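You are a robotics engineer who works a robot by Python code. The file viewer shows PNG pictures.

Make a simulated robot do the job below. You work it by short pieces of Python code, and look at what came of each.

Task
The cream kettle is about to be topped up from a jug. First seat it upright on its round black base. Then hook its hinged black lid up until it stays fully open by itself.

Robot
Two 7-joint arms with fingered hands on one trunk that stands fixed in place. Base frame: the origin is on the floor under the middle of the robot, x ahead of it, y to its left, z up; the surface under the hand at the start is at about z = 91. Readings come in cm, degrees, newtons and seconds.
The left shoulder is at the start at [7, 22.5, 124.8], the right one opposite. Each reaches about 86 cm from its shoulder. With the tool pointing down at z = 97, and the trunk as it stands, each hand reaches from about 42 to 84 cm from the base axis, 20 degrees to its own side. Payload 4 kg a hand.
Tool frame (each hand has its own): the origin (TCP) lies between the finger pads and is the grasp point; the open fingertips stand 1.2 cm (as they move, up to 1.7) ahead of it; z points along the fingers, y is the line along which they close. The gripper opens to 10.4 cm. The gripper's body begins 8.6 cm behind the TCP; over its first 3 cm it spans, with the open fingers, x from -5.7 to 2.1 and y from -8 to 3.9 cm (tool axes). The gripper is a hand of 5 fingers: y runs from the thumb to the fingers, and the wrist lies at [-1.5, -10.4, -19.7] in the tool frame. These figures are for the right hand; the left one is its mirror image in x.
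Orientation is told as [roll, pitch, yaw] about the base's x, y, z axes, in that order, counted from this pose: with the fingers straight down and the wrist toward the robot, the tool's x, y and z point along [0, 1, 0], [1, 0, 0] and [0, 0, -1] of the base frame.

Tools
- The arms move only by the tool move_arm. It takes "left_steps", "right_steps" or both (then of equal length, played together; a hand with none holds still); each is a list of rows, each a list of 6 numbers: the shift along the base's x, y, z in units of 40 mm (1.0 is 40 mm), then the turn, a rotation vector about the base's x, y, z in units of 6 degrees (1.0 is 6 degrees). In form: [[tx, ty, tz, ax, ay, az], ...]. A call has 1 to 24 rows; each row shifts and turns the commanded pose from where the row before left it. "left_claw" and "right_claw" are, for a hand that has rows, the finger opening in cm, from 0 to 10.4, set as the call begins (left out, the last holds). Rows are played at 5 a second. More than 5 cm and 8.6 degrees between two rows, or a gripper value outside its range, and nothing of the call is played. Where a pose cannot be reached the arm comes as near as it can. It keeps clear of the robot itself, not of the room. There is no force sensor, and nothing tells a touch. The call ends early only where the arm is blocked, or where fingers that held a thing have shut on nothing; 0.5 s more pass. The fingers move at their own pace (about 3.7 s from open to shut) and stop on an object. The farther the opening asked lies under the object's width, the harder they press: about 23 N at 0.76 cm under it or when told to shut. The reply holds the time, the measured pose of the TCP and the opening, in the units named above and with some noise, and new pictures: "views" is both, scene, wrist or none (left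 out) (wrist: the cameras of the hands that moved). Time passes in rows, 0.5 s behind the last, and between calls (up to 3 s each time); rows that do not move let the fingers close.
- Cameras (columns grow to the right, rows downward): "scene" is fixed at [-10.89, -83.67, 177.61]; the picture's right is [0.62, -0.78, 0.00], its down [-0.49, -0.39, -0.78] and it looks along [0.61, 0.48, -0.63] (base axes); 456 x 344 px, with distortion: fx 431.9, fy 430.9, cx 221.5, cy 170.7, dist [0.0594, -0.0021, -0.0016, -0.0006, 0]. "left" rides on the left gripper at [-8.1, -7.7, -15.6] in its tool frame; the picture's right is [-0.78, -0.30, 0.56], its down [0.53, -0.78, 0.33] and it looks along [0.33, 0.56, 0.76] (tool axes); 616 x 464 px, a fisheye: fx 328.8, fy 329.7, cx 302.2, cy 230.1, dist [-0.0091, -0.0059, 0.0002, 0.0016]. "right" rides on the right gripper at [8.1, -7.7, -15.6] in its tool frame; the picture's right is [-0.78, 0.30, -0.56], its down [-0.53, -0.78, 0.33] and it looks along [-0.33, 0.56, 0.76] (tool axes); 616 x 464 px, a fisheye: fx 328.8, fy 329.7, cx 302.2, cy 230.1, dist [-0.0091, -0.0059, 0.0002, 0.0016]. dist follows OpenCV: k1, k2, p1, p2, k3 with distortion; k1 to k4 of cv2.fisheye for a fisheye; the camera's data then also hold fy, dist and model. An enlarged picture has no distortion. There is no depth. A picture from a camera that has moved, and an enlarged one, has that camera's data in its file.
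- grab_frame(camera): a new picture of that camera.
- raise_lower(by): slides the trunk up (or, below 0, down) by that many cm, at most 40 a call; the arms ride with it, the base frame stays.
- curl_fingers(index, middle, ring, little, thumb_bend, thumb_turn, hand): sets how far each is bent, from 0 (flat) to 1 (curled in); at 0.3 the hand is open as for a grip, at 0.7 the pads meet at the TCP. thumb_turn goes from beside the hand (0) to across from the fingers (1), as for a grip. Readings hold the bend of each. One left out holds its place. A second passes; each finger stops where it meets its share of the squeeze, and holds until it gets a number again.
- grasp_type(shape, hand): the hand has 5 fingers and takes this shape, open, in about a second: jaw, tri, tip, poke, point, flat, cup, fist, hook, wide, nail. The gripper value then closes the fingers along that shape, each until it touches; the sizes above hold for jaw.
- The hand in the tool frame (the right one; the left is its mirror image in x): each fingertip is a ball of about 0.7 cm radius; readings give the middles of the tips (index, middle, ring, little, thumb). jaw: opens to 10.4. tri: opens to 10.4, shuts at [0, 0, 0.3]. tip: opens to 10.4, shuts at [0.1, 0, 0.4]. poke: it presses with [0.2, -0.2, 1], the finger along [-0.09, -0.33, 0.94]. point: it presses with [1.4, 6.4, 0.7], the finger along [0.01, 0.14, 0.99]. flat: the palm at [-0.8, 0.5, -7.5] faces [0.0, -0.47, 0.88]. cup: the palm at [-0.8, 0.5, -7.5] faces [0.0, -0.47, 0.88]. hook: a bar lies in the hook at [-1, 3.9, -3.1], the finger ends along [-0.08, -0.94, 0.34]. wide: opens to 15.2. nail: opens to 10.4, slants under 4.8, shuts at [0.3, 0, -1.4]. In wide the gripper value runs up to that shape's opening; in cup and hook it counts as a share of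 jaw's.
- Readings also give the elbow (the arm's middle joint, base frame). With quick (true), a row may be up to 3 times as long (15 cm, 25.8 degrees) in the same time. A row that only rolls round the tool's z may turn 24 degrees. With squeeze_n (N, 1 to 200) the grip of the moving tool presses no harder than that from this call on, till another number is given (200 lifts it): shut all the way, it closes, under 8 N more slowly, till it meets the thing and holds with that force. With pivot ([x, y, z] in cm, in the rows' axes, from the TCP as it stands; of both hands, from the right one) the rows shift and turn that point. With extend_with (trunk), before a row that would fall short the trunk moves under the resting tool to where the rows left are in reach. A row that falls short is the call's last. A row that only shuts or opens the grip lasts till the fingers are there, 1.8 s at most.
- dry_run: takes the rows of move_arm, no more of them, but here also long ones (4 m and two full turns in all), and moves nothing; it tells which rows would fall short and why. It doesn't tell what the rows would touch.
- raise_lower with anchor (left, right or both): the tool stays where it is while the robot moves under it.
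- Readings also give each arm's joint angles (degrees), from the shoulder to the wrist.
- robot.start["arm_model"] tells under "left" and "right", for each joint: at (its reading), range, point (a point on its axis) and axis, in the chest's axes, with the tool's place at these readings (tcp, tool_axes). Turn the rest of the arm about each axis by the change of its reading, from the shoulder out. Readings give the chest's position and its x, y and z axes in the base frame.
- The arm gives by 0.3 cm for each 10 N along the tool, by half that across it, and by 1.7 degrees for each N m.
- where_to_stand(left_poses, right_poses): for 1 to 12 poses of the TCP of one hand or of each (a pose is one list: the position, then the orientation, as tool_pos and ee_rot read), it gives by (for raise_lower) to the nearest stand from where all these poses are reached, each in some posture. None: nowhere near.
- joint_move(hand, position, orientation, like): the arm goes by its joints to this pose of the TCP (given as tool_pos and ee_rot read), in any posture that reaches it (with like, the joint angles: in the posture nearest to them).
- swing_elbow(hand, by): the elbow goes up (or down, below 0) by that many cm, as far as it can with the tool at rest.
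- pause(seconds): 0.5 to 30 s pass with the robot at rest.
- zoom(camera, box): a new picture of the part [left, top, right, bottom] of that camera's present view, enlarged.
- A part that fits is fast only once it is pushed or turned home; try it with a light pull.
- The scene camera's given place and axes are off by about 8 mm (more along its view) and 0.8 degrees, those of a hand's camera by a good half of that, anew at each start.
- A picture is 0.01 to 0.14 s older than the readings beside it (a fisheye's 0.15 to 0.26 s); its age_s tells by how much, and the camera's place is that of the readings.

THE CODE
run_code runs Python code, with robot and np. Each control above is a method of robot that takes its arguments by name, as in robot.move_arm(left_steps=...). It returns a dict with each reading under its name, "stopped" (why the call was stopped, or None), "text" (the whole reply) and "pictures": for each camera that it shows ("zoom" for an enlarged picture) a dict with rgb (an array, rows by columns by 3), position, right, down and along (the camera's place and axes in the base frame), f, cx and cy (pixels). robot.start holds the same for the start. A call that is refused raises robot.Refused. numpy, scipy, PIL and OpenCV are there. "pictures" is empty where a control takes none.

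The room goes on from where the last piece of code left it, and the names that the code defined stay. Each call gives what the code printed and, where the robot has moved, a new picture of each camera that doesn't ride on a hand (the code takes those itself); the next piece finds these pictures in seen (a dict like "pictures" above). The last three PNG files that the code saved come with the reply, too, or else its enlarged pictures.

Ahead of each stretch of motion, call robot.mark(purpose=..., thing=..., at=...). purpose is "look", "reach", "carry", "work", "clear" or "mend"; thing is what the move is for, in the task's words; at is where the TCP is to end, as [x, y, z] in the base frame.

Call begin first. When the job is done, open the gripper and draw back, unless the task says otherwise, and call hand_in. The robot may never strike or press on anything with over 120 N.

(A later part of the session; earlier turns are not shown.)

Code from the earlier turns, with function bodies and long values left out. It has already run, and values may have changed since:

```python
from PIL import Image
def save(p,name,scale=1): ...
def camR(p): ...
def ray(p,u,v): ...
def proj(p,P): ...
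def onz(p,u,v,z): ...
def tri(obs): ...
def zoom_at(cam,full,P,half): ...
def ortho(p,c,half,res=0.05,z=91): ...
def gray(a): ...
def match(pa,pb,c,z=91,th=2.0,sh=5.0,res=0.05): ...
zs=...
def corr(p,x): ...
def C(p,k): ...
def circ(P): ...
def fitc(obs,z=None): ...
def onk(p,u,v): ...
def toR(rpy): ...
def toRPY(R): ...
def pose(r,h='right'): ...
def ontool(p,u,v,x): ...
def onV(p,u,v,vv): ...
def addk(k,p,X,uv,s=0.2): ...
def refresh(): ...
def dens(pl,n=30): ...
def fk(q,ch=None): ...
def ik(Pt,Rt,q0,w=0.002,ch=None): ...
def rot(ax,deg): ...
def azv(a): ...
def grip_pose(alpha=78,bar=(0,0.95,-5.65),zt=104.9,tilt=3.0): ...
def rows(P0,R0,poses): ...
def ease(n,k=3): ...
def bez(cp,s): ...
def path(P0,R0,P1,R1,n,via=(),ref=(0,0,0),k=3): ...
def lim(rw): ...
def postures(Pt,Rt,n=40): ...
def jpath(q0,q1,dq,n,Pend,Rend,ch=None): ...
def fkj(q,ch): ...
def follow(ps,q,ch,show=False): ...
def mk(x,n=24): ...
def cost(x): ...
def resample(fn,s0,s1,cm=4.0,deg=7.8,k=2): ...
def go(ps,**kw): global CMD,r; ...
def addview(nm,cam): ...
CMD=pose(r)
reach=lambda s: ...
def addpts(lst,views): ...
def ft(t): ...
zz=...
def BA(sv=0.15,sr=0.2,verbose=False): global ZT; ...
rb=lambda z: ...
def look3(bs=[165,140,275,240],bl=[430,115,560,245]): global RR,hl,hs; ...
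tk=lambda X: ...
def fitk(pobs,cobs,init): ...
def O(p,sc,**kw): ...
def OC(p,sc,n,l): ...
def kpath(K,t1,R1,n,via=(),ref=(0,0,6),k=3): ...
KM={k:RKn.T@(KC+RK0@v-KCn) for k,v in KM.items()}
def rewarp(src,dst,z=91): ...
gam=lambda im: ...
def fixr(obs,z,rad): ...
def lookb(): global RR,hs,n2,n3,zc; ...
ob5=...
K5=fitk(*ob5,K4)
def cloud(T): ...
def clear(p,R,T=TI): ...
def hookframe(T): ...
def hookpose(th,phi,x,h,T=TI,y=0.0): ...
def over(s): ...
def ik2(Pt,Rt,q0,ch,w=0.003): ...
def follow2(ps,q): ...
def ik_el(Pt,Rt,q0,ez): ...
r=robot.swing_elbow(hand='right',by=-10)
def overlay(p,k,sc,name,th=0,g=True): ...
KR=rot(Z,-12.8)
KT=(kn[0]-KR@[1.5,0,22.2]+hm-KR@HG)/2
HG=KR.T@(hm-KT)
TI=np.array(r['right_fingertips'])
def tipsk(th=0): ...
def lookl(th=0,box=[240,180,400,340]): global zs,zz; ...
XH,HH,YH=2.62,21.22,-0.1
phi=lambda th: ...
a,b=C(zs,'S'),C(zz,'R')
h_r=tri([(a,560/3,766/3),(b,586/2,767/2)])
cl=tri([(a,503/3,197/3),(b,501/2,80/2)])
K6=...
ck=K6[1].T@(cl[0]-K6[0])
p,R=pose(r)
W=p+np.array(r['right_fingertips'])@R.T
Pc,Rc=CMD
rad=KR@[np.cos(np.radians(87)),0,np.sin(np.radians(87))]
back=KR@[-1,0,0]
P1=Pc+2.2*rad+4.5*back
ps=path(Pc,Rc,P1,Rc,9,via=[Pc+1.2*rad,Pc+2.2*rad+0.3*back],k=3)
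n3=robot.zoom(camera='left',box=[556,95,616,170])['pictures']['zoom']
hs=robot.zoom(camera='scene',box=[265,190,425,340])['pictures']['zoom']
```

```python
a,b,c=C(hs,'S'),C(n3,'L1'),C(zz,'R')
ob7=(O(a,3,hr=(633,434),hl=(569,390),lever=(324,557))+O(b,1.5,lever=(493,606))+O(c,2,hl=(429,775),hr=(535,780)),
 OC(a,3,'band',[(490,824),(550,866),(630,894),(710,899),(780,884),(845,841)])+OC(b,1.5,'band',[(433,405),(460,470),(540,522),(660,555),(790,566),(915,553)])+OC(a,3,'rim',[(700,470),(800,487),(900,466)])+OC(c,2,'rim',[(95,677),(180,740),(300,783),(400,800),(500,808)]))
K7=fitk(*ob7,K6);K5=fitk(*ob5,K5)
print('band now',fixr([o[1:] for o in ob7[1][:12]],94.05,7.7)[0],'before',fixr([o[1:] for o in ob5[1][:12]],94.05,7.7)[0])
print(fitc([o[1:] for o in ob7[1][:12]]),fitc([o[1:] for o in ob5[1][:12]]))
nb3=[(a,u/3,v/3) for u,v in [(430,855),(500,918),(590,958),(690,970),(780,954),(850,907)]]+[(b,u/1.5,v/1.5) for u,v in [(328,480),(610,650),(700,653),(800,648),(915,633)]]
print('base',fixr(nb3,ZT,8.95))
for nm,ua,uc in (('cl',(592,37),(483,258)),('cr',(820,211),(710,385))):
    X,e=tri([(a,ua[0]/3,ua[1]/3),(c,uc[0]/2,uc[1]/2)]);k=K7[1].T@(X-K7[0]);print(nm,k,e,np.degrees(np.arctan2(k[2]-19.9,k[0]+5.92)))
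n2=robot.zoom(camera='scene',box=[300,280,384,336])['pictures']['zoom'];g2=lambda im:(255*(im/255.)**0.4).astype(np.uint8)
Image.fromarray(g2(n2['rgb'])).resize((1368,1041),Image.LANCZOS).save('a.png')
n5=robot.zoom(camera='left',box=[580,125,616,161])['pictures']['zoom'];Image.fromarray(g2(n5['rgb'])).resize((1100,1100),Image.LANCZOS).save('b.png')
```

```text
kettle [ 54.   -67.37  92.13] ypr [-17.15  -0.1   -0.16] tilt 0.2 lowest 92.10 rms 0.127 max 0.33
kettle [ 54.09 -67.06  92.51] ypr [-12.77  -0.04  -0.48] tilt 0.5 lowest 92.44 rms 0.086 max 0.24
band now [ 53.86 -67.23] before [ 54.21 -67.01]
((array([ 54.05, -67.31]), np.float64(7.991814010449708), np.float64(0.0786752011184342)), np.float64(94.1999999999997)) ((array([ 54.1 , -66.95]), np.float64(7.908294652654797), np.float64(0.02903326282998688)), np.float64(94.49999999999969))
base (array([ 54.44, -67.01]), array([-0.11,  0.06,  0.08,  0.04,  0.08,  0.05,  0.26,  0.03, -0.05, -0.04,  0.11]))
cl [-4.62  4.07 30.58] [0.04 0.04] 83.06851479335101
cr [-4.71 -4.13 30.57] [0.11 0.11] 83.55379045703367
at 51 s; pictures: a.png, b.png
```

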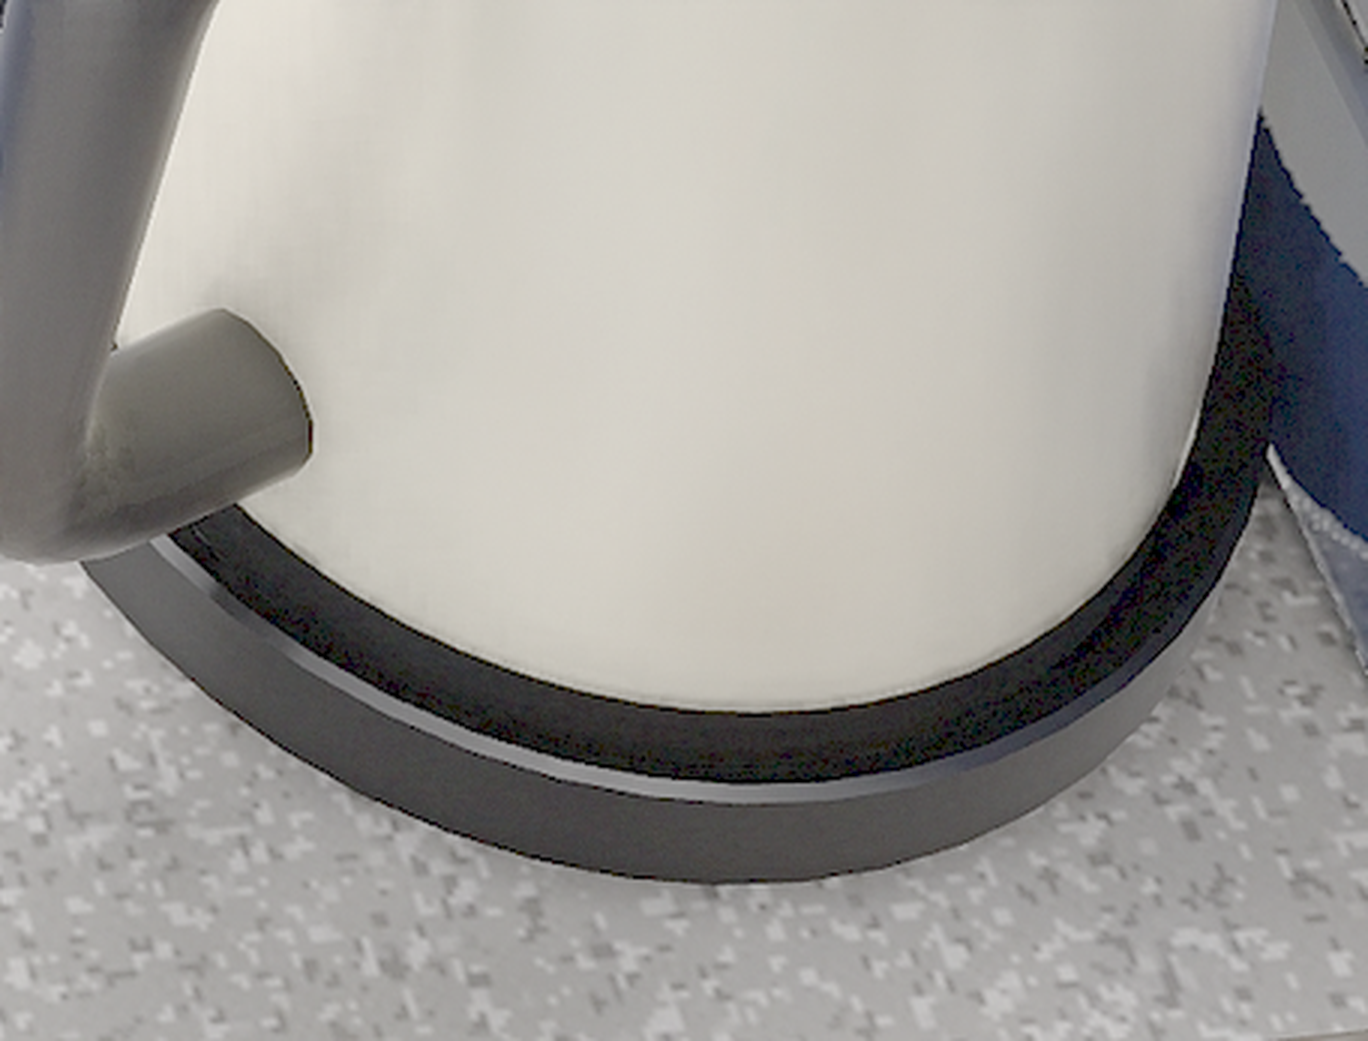

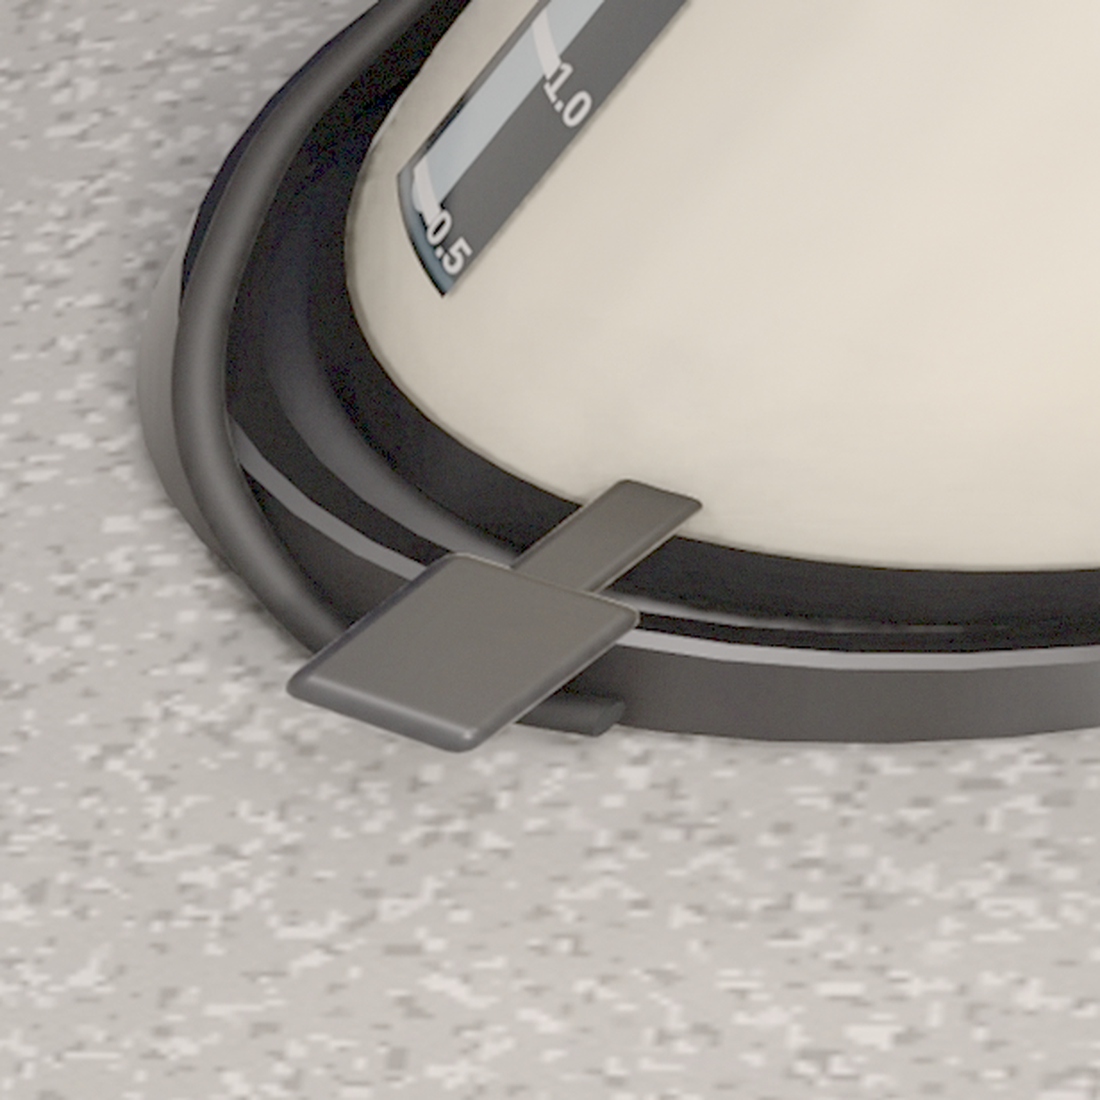

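```python
Pc,Rc=CMD;P1=Pc+np.array([-8,9,5.])
robot.mark(purpose='clear',thing='cream kettle',at=[float(v) for v in P1])
ps=path(Pc,Rc,P1,Rc,8);d=robot.dry_run(right_steps=rows(*CMD,ps))['text'];print(d)
if d.startswith('every'):
    go(ps)
    h8=robot.zoom(camera='scene',box=[265,190,425,340])['pictures']['zoom'];Image.fromarray(gam(h8['rgb'])).resize((1368,1041),Image.LANCZOS).save('a.png')
    RR=robot.grab_frame(camera='right')['pictures']['right'];save(RR,'b.png',2)
    save(robot.grab_frame(camera='scene')['pictures']['scene'],'c.png',2.5)
    print('lever in kettle frame',K7[1].T@(tri([(a,324/3,557/3),(b,493/1.5,606/1.5)])[0]-K7[0]),KM['lever'])
```

```text
every row is in reach
right fingertips at the last pose, as now bent (base frame): [[36.1, -54.3, 128.4], [35.6, -56.2, 128.3], [34.1, -57.2, 127.6], [31.7, -57.6, 126.7], [36.8, -50.0, 131.1]]
stopped None t 53.4 rows 8 pos [ 36.6  -54.97 124.66] [32.2, -73.8, -67.7] err [-0.01  0.17  0.12] [-0.08 -0.16  0.26]
 q [-23.4, 5.2, 46.8, 132.9, -34.9, -8.9, 63.7] el [-4.75, -26.77, 106.42] w 3.97 [0.6, 0.52, 0.58, 0.67, 0.34, 0.13] chest [0.02, 0.02, 136.79]
 tips [[0.72, 3.23, -1.76], [-0.96, 3.69, -1.0], [-2.76, 3.06, -1.46], [-4.61, 2.09, -3.07], [4.97, 4.9, -4.21]]
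lever in kettle frame [-5.4   9.86  2.53] [-5.38  9.81  2.3 ]
at 53 s; pictures: scene, a.png, b.png, c.png
```

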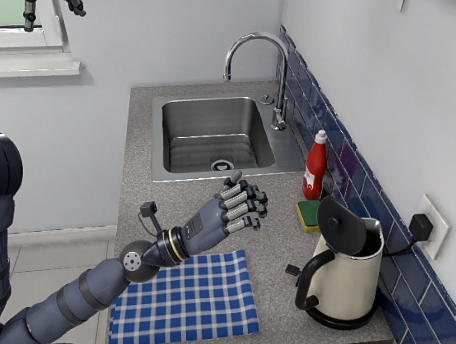

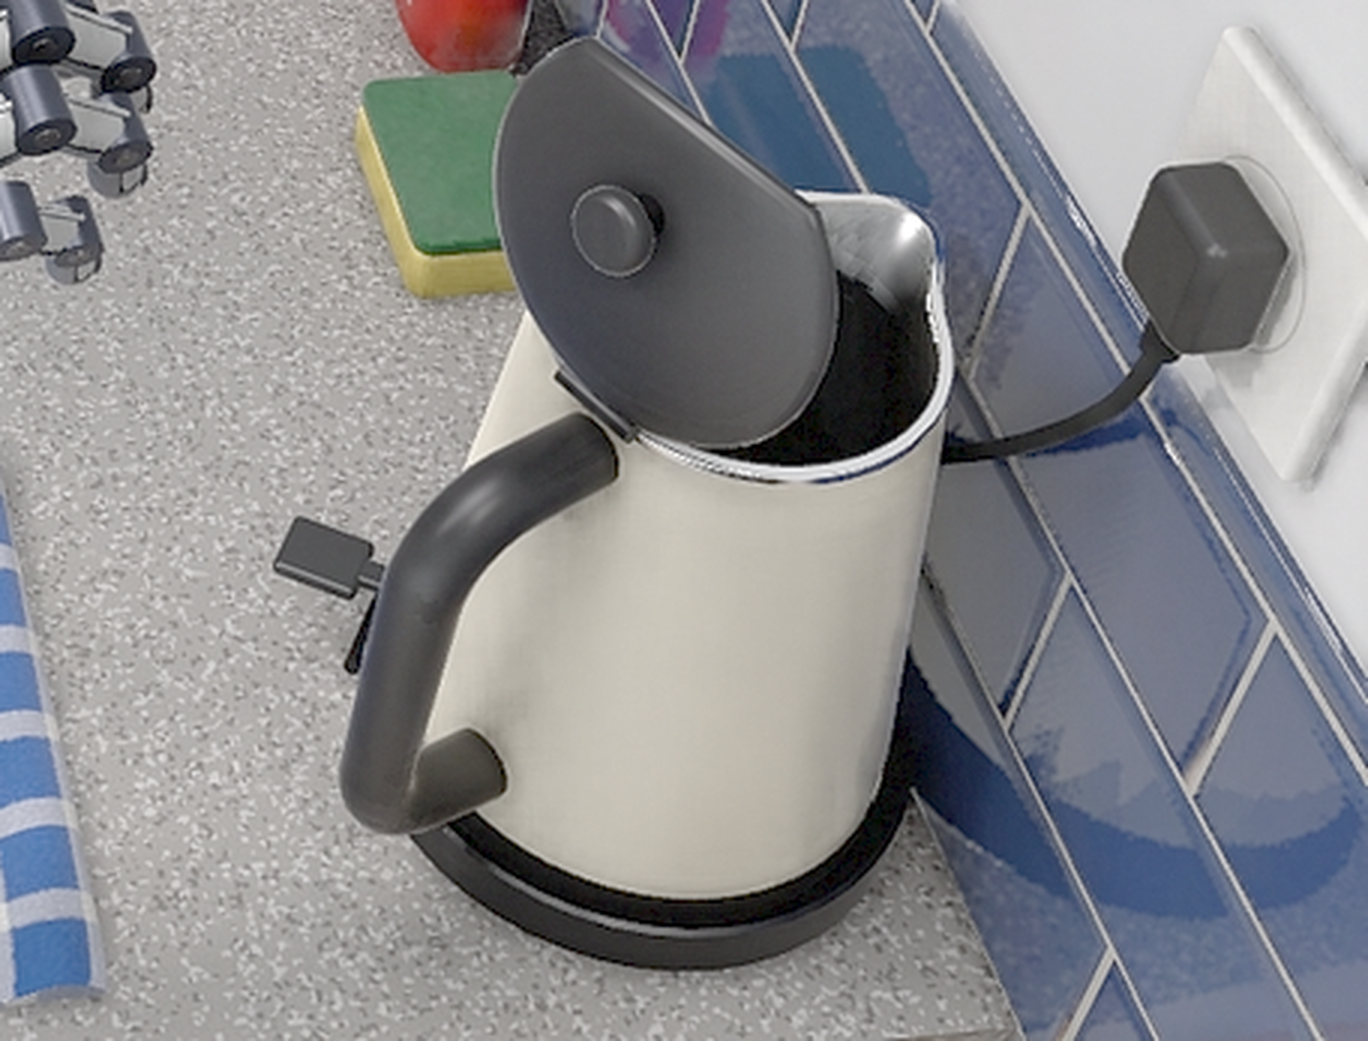

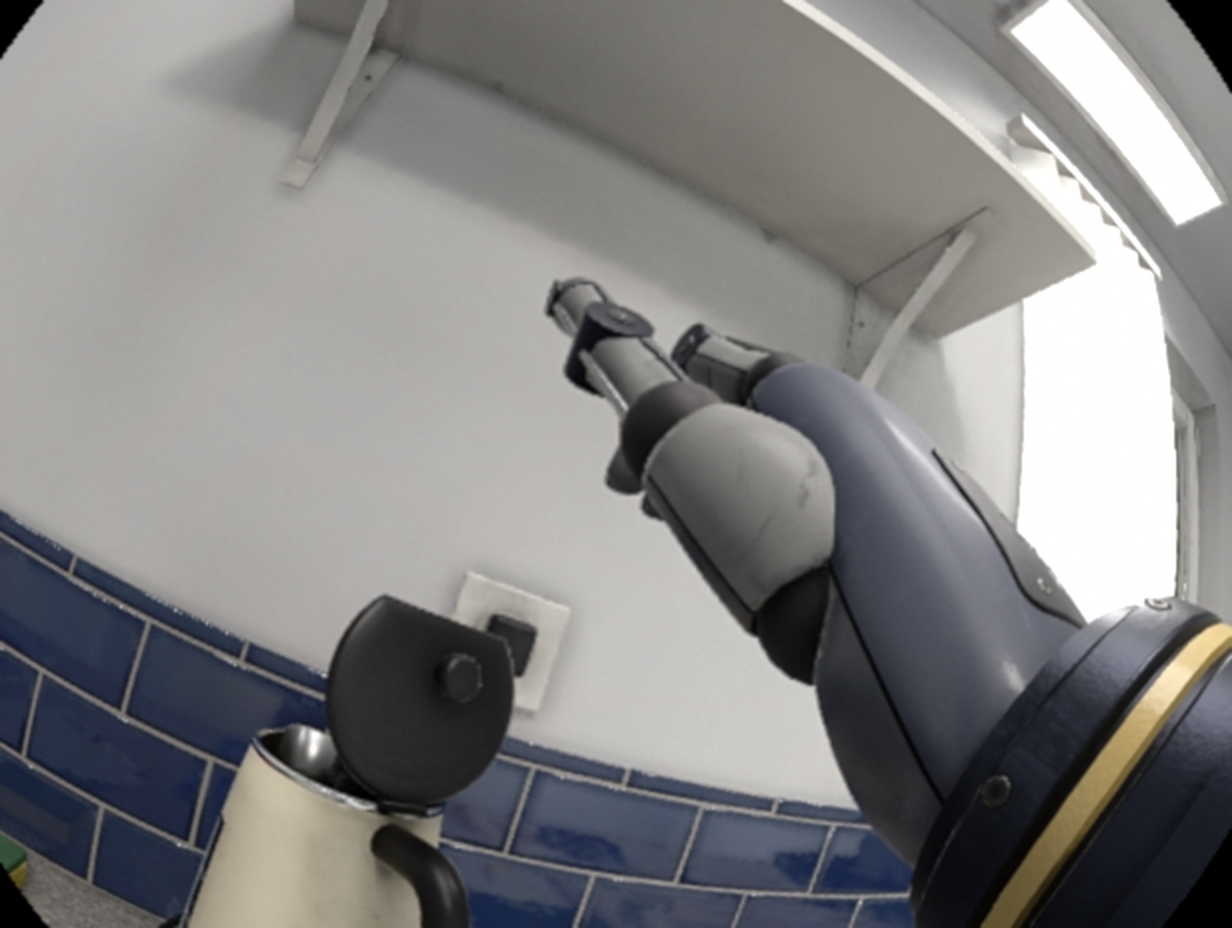

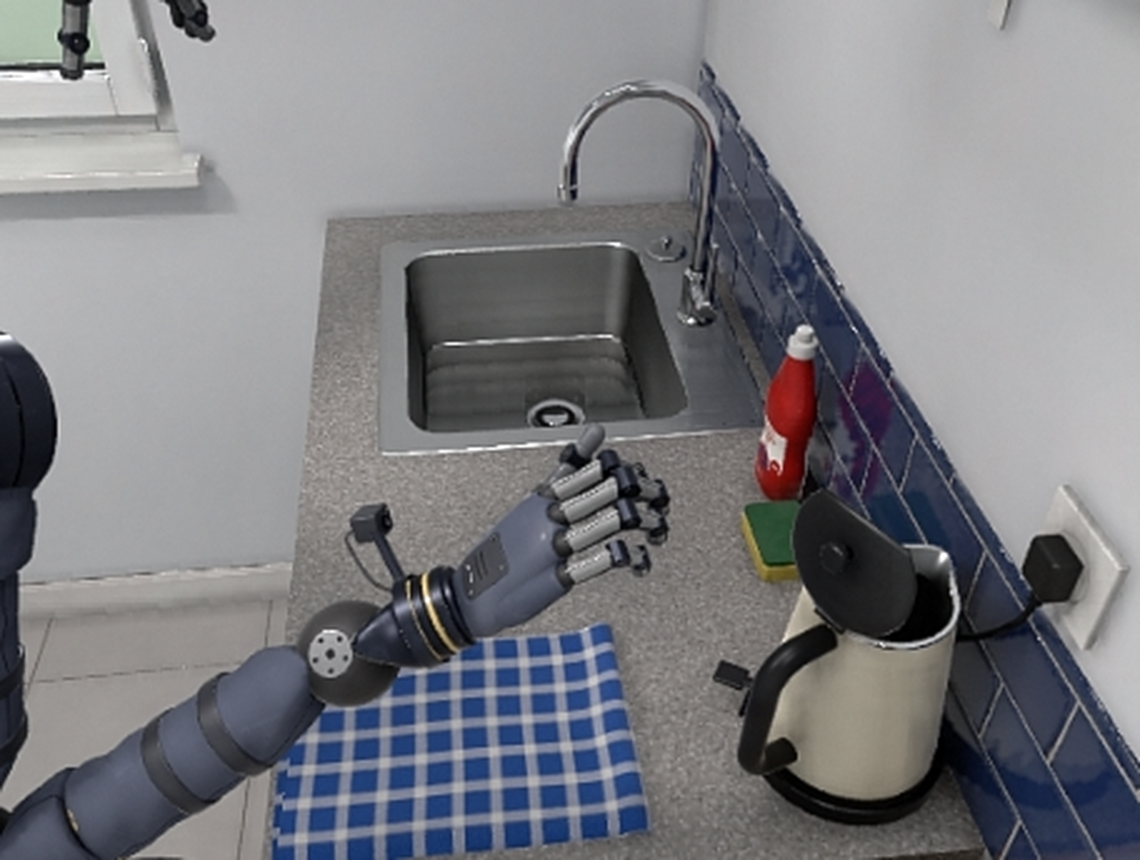

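Request:
hand_in()

```text
Handed in.
```

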